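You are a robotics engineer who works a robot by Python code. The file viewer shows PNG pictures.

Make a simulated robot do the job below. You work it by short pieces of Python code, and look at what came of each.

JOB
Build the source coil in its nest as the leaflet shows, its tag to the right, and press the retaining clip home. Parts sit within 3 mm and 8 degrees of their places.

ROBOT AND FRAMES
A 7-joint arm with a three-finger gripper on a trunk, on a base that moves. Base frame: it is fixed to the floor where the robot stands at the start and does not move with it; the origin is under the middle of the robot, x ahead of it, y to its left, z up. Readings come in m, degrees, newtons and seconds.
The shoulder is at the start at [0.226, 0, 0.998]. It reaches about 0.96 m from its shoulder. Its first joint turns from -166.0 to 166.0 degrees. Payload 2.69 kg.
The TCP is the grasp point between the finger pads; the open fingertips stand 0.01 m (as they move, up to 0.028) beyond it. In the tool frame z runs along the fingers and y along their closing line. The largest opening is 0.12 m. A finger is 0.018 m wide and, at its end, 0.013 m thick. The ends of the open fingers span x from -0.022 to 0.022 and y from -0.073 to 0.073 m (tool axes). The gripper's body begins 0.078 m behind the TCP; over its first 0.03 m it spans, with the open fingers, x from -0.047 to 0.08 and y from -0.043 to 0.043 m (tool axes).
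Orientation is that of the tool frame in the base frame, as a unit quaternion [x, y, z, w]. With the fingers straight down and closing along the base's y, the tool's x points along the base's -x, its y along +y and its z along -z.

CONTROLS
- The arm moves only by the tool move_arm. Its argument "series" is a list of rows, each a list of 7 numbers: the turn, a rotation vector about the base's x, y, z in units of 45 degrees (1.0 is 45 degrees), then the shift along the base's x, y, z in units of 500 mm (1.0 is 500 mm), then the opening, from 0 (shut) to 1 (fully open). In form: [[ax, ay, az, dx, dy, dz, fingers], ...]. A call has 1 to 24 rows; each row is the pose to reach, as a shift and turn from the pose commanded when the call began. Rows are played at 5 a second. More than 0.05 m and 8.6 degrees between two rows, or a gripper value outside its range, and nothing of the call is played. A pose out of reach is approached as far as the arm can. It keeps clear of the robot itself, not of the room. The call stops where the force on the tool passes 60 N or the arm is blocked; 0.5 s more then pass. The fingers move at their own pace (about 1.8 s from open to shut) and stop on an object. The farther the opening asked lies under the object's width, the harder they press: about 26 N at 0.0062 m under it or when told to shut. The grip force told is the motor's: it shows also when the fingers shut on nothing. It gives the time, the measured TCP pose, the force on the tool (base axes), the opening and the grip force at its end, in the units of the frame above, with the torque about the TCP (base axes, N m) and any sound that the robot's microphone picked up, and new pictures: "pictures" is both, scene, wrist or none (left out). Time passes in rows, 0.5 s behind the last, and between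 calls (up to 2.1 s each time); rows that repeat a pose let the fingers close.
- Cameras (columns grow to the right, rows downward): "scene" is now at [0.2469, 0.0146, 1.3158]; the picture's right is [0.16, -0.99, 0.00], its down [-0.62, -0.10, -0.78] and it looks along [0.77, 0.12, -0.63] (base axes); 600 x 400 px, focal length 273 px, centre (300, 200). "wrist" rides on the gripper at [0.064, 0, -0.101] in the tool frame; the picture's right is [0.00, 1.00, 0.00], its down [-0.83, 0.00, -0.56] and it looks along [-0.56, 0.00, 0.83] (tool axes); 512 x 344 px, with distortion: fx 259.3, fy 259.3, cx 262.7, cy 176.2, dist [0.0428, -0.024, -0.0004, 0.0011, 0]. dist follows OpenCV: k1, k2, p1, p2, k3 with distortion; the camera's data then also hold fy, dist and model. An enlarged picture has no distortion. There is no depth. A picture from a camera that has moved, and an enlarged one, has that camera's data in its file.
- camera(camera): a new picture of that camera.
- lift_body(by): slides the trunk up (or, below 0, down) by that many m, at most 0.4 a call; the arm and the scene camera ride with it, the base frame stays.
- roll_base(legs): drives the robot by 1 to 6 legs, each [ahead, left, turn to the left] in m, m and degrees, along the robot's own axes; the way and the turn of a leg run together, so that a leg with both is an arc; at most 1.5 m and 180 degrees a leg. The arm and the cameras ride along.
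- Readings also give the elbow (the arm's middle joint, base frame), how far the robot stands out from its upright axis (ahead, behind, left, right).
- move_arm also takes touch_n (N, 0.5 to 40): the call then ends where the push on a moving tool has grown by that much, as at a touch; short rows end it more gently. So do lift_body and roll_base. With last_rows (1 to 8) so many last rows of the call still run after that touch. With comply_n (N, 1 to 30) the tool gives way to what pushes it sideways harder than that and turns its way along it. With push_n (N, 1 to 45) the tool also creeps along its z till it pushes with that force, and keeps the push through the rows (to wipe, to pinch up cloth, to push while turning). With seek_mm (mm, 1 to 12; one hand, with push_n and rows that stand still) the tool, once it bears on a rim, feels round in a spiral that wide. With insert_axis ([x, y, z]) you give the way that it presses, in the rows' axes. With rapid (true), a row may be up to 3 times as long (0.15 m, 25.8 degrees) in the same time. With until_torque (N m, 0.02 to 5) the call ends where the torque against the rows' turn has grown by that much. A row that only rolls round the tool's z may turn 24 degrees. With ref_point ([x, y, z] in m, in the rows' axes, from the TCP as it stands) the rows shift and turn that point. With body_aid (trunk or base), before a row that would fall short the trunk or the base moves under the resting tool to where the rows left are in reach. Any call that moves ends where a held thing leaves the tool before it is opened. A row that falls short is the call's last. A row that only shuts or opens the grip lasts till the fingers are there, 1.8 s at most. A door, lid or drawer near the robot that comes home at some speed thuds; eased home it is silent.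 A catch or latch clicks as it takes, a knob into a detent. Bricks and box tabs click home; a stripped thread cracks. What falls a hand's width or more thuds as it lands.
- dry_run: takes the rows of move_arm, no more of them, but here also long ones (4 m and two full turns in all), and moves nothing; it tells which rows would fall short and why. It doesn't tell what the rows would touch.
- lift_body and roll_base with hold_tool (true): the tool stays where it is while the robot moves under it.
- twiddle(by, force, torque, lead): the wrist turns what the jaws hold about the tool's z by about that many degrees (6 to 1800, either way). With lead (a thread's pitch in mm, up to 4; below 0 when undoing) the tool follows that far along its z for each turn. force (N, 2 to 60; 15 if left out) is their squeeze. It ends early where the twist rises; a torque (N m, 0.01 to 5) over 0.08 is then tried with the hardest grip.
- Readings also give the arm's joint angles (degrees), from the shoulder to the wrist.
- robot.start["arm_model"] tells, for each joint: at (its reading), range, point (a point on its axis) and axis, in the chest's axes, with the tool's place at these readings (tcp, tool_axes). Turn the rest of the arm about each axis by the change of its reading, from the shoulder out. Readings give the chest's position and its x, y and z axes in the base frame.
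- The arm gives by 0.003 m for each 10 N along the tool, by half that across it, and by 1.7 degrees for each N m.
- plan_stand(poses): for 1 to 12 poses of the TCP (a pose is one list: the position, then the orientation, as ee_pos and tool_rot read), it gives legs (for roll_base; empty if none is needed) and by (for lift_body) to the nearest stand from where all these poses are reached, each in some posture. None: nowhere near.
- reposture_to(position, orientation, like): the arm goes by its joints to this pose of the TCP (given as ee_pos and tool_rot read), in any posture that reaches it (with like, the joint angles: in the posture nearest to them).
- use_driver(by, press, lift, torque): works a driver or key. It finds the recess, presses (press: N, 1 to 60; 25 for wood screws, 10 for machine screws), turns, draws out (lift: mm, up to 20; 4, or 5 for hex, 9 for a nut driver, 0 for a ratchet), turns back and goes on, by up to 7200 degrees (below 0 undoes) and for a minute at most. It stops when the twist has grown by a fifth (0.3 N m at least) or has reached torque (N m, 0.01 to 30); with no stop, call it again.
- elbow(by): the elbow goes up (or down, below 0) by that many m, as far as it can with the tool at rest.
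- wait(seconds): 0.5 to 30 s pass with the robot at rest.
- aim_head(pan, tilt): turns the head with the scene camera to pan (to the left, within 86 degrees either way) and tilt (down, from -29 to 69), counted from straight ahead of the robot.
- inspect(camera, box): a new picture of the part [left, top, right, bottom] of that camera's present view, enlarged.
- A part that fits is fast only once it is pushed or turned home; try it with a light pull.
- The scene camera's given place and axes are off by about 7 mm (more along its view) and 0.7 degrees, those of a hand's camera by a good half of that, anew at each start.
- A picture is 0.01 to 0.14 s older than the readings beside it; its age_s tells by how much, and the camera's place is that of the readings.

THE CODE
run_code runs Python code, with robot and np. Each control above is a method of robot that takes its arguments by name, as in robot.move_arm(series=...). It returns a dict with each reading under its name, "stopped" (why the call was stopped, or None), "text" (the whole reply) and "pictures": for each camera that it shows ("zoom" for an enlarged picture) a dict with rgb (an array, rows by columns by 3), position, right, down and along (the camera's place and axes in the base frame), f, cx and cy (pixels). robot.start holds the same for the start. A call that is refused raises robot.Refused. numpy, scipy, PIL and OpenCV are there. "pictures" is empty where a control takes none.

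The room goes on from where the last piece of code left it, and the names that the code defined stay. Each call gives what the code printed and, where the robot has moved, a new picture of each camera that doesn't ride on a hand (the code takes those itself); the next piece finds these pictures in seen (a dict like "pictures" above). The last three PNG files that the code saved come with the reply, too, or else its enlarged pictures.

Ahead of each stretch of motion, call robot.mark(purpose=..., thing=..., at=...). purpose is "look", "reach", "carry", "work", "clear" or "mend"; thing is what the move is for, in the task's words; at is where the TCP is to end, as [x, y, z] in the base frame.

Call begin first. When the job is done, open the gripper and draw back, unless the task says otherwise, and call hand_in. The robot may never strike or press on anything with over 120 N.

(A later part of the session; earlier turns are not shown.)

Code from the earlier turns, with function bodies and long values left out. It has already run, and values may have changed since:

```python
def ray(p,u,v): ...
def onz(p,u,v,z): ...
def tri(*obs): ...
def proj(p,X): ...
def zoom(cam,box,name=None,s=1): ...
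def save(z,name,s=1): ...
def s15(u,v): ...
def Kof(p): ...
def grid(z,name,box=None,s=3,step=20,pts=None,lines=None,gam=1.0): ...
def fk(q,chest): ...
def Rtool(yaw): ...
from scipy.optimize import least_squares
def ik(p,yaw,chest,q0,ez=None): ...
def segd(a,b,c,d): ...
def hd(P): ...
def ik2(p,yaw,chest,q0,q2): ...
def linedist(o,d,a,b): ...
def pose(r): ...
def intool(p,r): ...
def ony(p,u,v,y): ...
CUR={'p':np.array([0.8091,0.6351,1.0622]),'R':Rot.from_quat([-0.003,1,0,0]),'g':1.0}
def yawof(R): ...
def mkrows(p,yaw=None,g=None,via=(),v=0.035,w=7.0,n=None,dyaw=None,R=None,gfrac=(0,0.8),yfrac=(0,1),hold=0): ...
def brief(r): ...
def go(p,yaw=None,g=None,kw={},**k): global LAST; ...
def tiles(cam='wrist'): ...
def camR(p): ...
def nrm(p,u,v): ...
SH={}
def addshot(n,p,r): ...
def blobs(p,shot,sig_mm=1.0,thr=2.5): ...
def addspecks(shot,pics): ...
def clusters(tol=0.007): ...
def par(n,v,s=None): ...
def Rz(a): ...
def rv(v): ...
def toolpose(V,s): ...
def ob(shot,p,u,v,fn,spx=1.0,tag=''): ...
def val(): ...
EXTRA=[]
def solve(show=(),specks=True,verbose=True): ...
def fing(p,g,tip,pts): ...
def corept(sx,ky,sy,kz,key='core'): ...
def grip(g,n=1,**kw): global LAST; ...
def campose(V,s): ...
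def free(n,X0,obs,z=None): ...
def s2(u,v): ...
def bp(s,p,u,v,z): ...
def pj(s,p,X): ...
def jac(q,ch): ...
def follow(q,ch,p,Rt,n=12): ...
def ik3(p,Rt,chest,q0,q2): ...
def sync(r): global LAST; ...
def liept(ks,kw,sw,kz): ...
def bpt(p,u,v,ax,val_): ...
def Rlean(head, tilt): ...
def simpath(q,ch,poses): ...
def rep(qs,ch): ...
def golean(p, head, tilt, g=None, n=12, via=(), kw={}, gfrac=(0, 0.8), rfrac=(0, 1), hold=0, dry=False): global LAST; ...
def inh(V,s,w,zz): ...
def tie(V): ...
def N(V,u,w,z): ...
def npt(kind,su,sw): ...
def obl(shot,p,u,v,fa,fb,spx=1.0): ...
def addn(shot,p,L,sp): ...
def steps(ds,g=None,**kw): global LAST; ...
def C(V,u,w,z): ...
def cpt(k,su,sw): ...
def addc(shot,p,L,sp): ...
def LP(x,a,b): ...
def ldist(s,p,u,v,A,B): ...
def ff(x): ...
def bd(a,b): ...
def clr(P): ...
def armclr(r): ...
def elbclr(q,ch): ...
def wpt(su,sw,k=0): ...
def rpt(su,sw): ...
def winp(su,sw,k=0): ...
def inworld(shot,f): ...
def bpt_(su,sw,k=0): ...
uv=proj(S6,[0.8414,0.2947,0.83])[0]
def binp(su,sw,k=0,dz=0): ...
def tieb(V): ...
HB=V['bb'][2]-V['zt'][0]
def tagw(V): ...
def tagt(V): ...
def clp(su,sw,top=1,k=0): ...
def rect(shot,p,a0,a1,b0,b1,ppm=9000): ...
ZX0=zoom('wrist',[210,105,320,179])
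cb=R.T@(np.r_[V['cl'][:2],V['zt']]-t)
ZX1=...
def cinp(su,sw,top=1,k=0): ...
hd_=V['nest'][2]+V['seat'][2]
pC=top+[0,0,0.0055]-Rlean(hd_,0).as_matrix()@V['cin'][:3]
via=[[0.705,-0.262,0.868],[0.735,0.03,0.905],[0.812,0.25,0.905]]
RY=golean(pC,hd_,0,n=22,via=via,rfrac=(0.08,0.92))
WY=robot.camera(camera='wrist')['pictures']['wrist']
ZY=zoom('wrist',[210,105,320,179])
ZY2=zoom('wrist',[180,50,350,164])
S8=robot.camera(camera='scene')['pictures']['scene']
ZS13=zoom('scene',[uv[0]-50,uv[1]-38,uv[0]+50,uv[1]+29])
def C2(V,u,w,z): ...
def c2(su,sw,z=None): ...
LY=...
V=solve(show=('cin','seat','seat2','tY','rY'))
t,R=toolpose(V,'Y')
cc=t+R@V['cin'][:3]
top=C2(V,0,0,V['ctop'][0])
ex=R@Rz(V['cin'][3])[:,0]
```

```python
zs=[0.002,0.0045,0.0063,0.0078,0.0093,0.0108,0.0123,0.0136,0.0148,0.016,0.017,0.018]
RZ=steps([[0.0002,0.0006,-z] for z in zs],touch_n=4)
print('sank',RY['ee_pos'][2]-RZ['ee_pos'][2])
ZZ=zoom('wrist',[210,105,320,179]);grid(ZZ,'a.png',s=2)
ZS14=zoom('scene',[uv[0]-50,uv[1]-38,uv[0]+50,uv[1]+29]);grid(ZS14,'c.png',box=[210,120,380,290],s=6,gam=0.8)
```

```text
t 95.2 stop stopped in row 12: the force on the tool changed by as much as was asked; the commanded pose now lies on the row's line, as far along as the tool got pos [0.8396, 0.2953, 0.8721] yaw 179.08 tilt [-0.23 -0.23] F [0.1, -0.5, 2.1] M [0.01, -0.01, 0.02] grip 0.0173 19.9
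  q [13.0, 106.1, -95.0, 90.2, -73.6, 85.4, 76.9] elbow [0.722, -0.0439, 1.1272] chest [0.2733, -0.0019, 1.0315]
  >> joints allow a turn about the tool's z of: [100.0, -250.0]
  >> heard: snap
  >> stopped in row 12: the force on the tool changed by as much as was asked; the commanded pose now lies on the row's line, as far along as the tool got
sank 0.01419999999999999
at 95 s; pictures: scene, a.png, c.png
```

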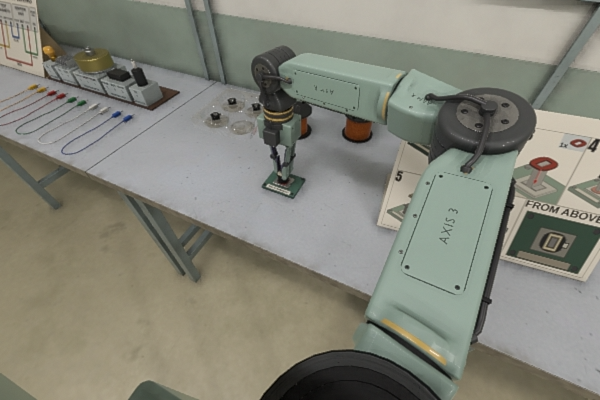

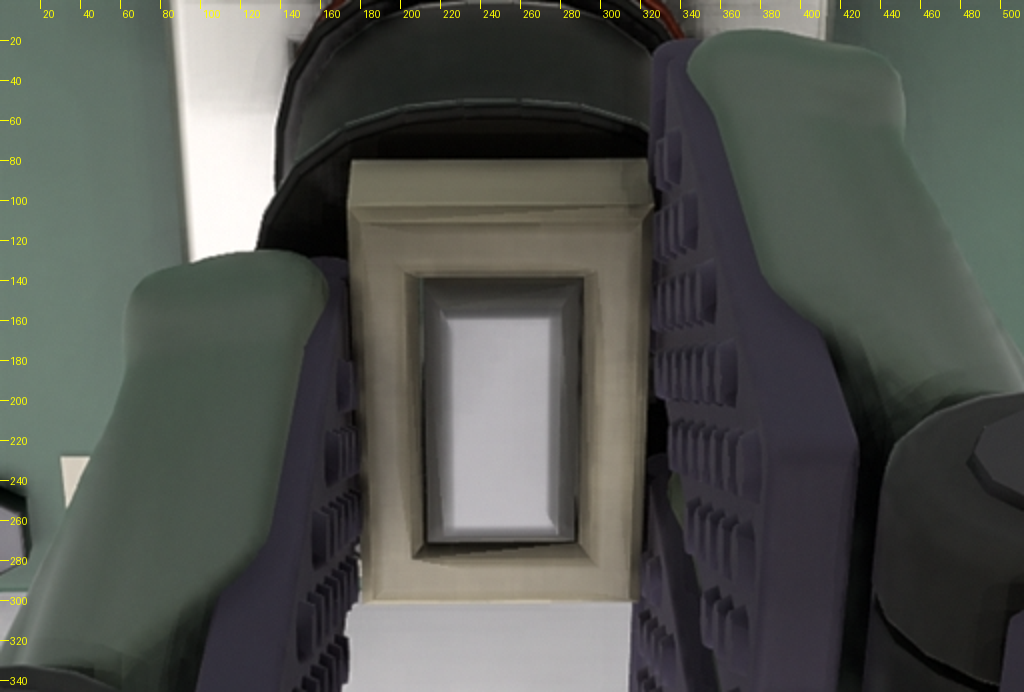

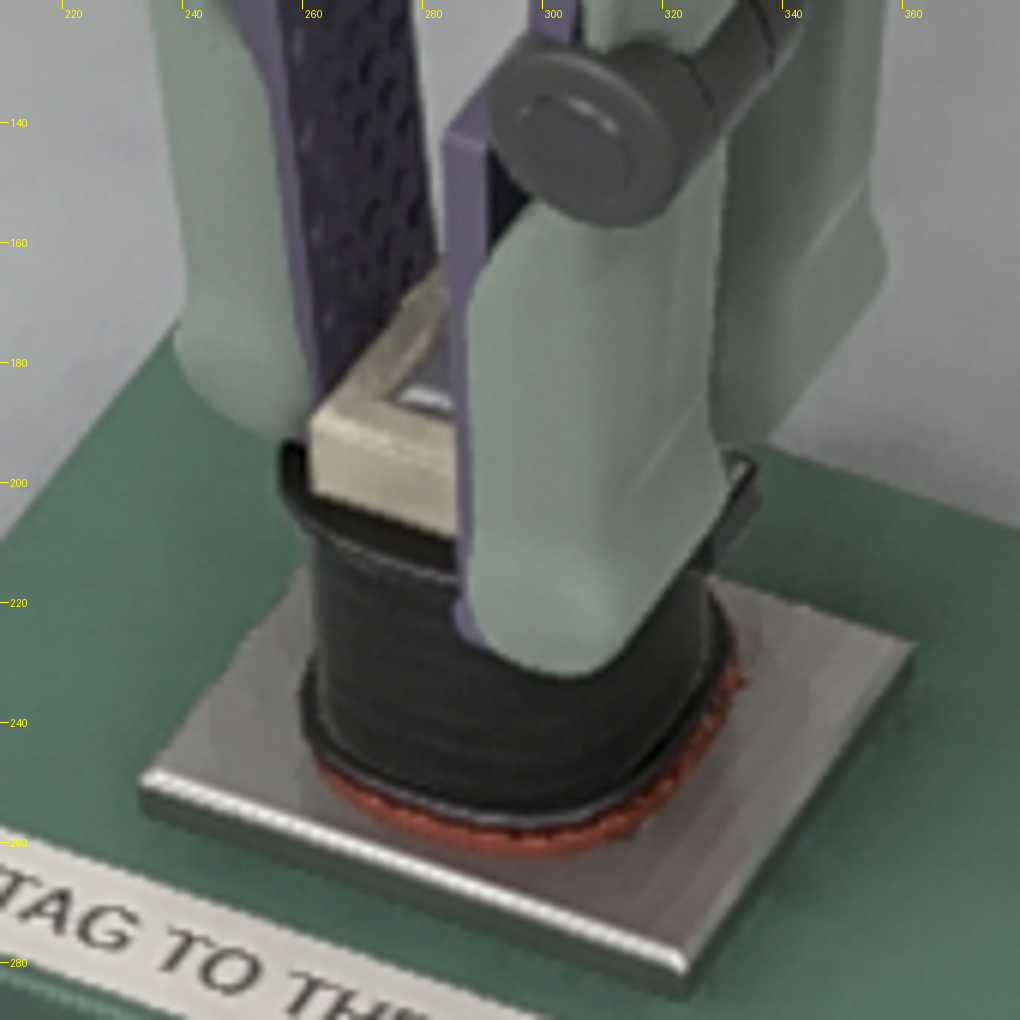

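```python
print(RZ['text'])
pts=[bpt(ZZ,u,v,0,V['cin'][0]+su*V['ctop'][1]) for u,v,su in [(222,159,1),(275,158.5,1),(223,264,-1),(273,263.5,-1)]]
pts+=[bpt(ZZ,u,v,0,V['cin'][0]-V['cd'][0]) for u,v in [(213.5,271),(287,270.5)]]
print(np.round(pts,4),'clip top z in tool',V['cin'][2]-V['cld'][2],'bottom',V['cin'][2])
# scene: the clip's near-left bottom corner against its hover place
a=bp('S8',ZS13,260.7,176.5,0.858);o,_=campose(V,'S8')
X0=inworld('Y',cinp(-1,1,0))(V)
s=least_squares(lambda z:pj('S8',ZS14,X0+[0.0002,0.0006,z[0]])[0]-[261.7,201.3],[-0.015]);print('sank by scene',s.x,s.fun,'clip bottom z',X0[2]+s.x[0],'core top',top[2],'bobbin top',V['zt'][0]+V['pl'][2]+V['fr'][2]+0.002+HB)
```

```text
time_s: 95.2
ee_pos: [0.8396, 0.2953, 0.8721]
tool_rot: [1.0, -0.008, -0.002, 0.002]
contact_force: [0.1, -0.5, 2.1]
moment: [0.01, -0.01, 0.02]
grip_width: 0.0173
grip_force: 19.9
joint angles: [13.0, 106.1, -95.0, 90.2, -73.6, 85.4, 76.9]
elbow: [0.722, -0.0439, 1.1272]
joints allow a turn about the tool's z of: [100.0, -250.0]
trunk travel left (down, up): [-0.609, 0.004]
robot x, y, heading: [0.1483, 0.0001, 0.0]
stands out: [0.779, 0.306, 0.341, 0.306]
chest position: [0.2733, -0.0019, 1.0315]
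chest axes: [[1.0, 0.0019, 0.0002], [-0.0019, 1.0, 0.0001], [-0.0002, -0.0001, 1.0]]
head pan, tilt: [24.9, 48.1]
heard: snap
stopped in row 12: the force on the tool changed by as much as was asked; the commanded pose now lies on the row's line, as far along as the tool got
[[ 0.0084 -0.0033  0.0208]
 [ 0.0084  0.0027  0.0209]
 [-0.0056 -0.0033  0.0214]
 [-0.0056  0.0026  0.0215]
 [-0.007  -0.0045  0.0221]
 [-0.007   0.0044  0.0222]] clip top z in tool 0.022417168175506916 bottom 0.02917161073569495
sank by scene [-0.01478563] [ 0.62367255 -0.05570434] clip bottom z 0.8437616658066475 core top 0.8514103019860664 bobbin top 0.8416954398966244
at 95 s; pictures: none, as the robot has not moved
```

```python
CUR['p']=pC+[0.0002,0.0006,-0.0148]
robot.mark(purpose='clear',thing='retaining clip',at=[0.80,0.295,0.99])
r=grip(0.04/0.12)
ZZ2=zoom('wrist',[210,105,320,179])
RF_=golean([0.80,0.295,0.99],hd_,0,g=0.08/0.12,n=7,via=[[0.836,0.295,0.92]],gfrac=(0.2,1))
WZ=robot.camera(camera='wrist')['pictures']['wrist']
u2=proj(WZ,[0.841,0.2947,0.83])[0];ZZ3=zoom('wrist',[u2[0]-65,max(0,u2[1]-50),u2[0]+65,max(0,u2[1]-50)+100]);grid(ZZ3,'a.png',s=2,gam=0.8)
ZS15=zoom('scene',[uv[0]-50,uv[1]-38,uv[0]+50,uv[1]+29]);grid(ZS15,'c.png',box=[210,120,380,290],s=6,gam=0.8)
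grid(ZZ2,'b.png',s=2)
```

```text
t 96.0 stop None pos [0.8389, 0.2947, 0.8722] yaw 179.08 tilt [-0.23 -0.23] F [0.2, 0.2, 0.0] M [0.0, -0.01, 0.0] grip 0.0396 0.0
  q [13.0, 106.0, -95.1, 90.3, -73.7, 85.3, 76.9] elbow [0.7194, -0.0451, 1.1301] chest [0.2735, -0.0018, 1.0315]
  >> mean force: [0.07, 0.02, 0.7]
  >> joints allow a turn about the tool's z of: [100.0, -250.0]
t 97.8 stop None pos [0.8009, 0.2962, 0.9913] yaw 179.20 tilt [-0.57 -0.11] F [0.0, 0.2, -0.2] M [0.03, -0.02, -0.04] grip 0.0801 0.2
  q [14.3, 112.7, -83.0, 91.0, -66.6, 96.2, 80.4] elbow [0.7025, -0.0495, 1.1736] chest [0.2734, -0.0018, 1.031]
  >> joints allow a turn about the tool's z of: [90.0, -250.0]
at 98 s; pictures: scene, a.png, c.png, b.png
```

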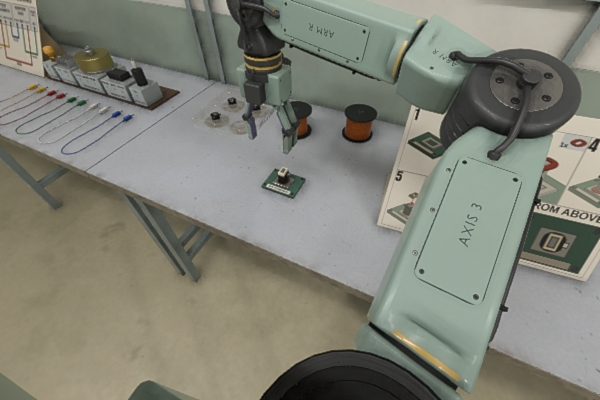

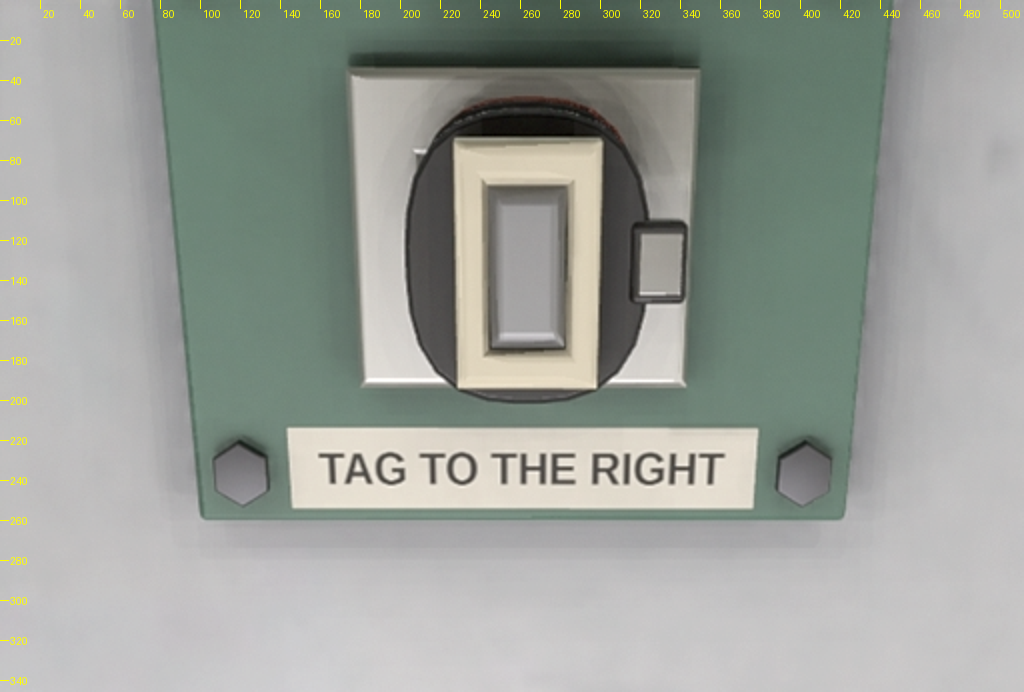

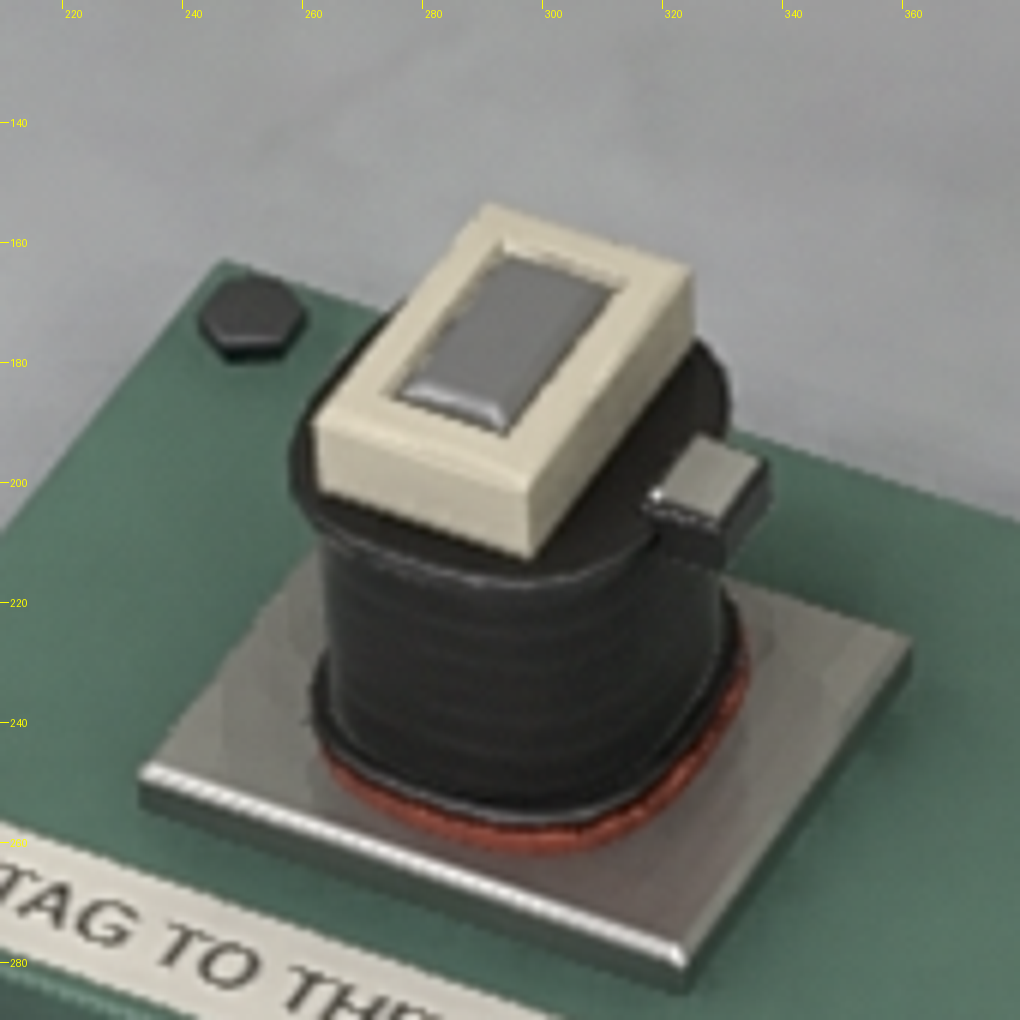

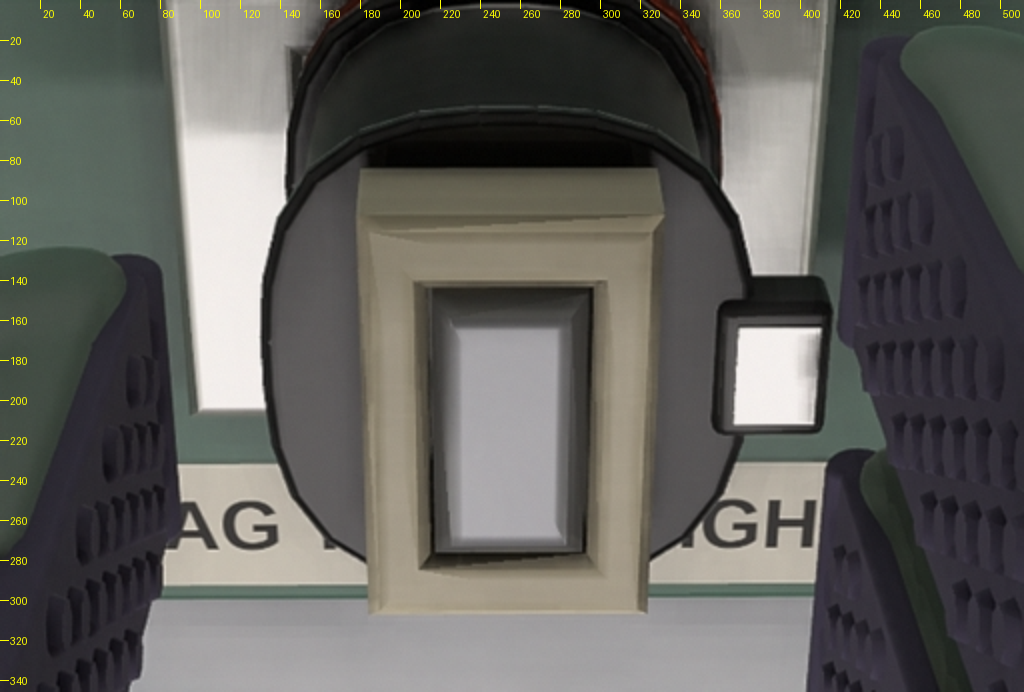

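Request:
hand_in()

```text
Handed in.
```

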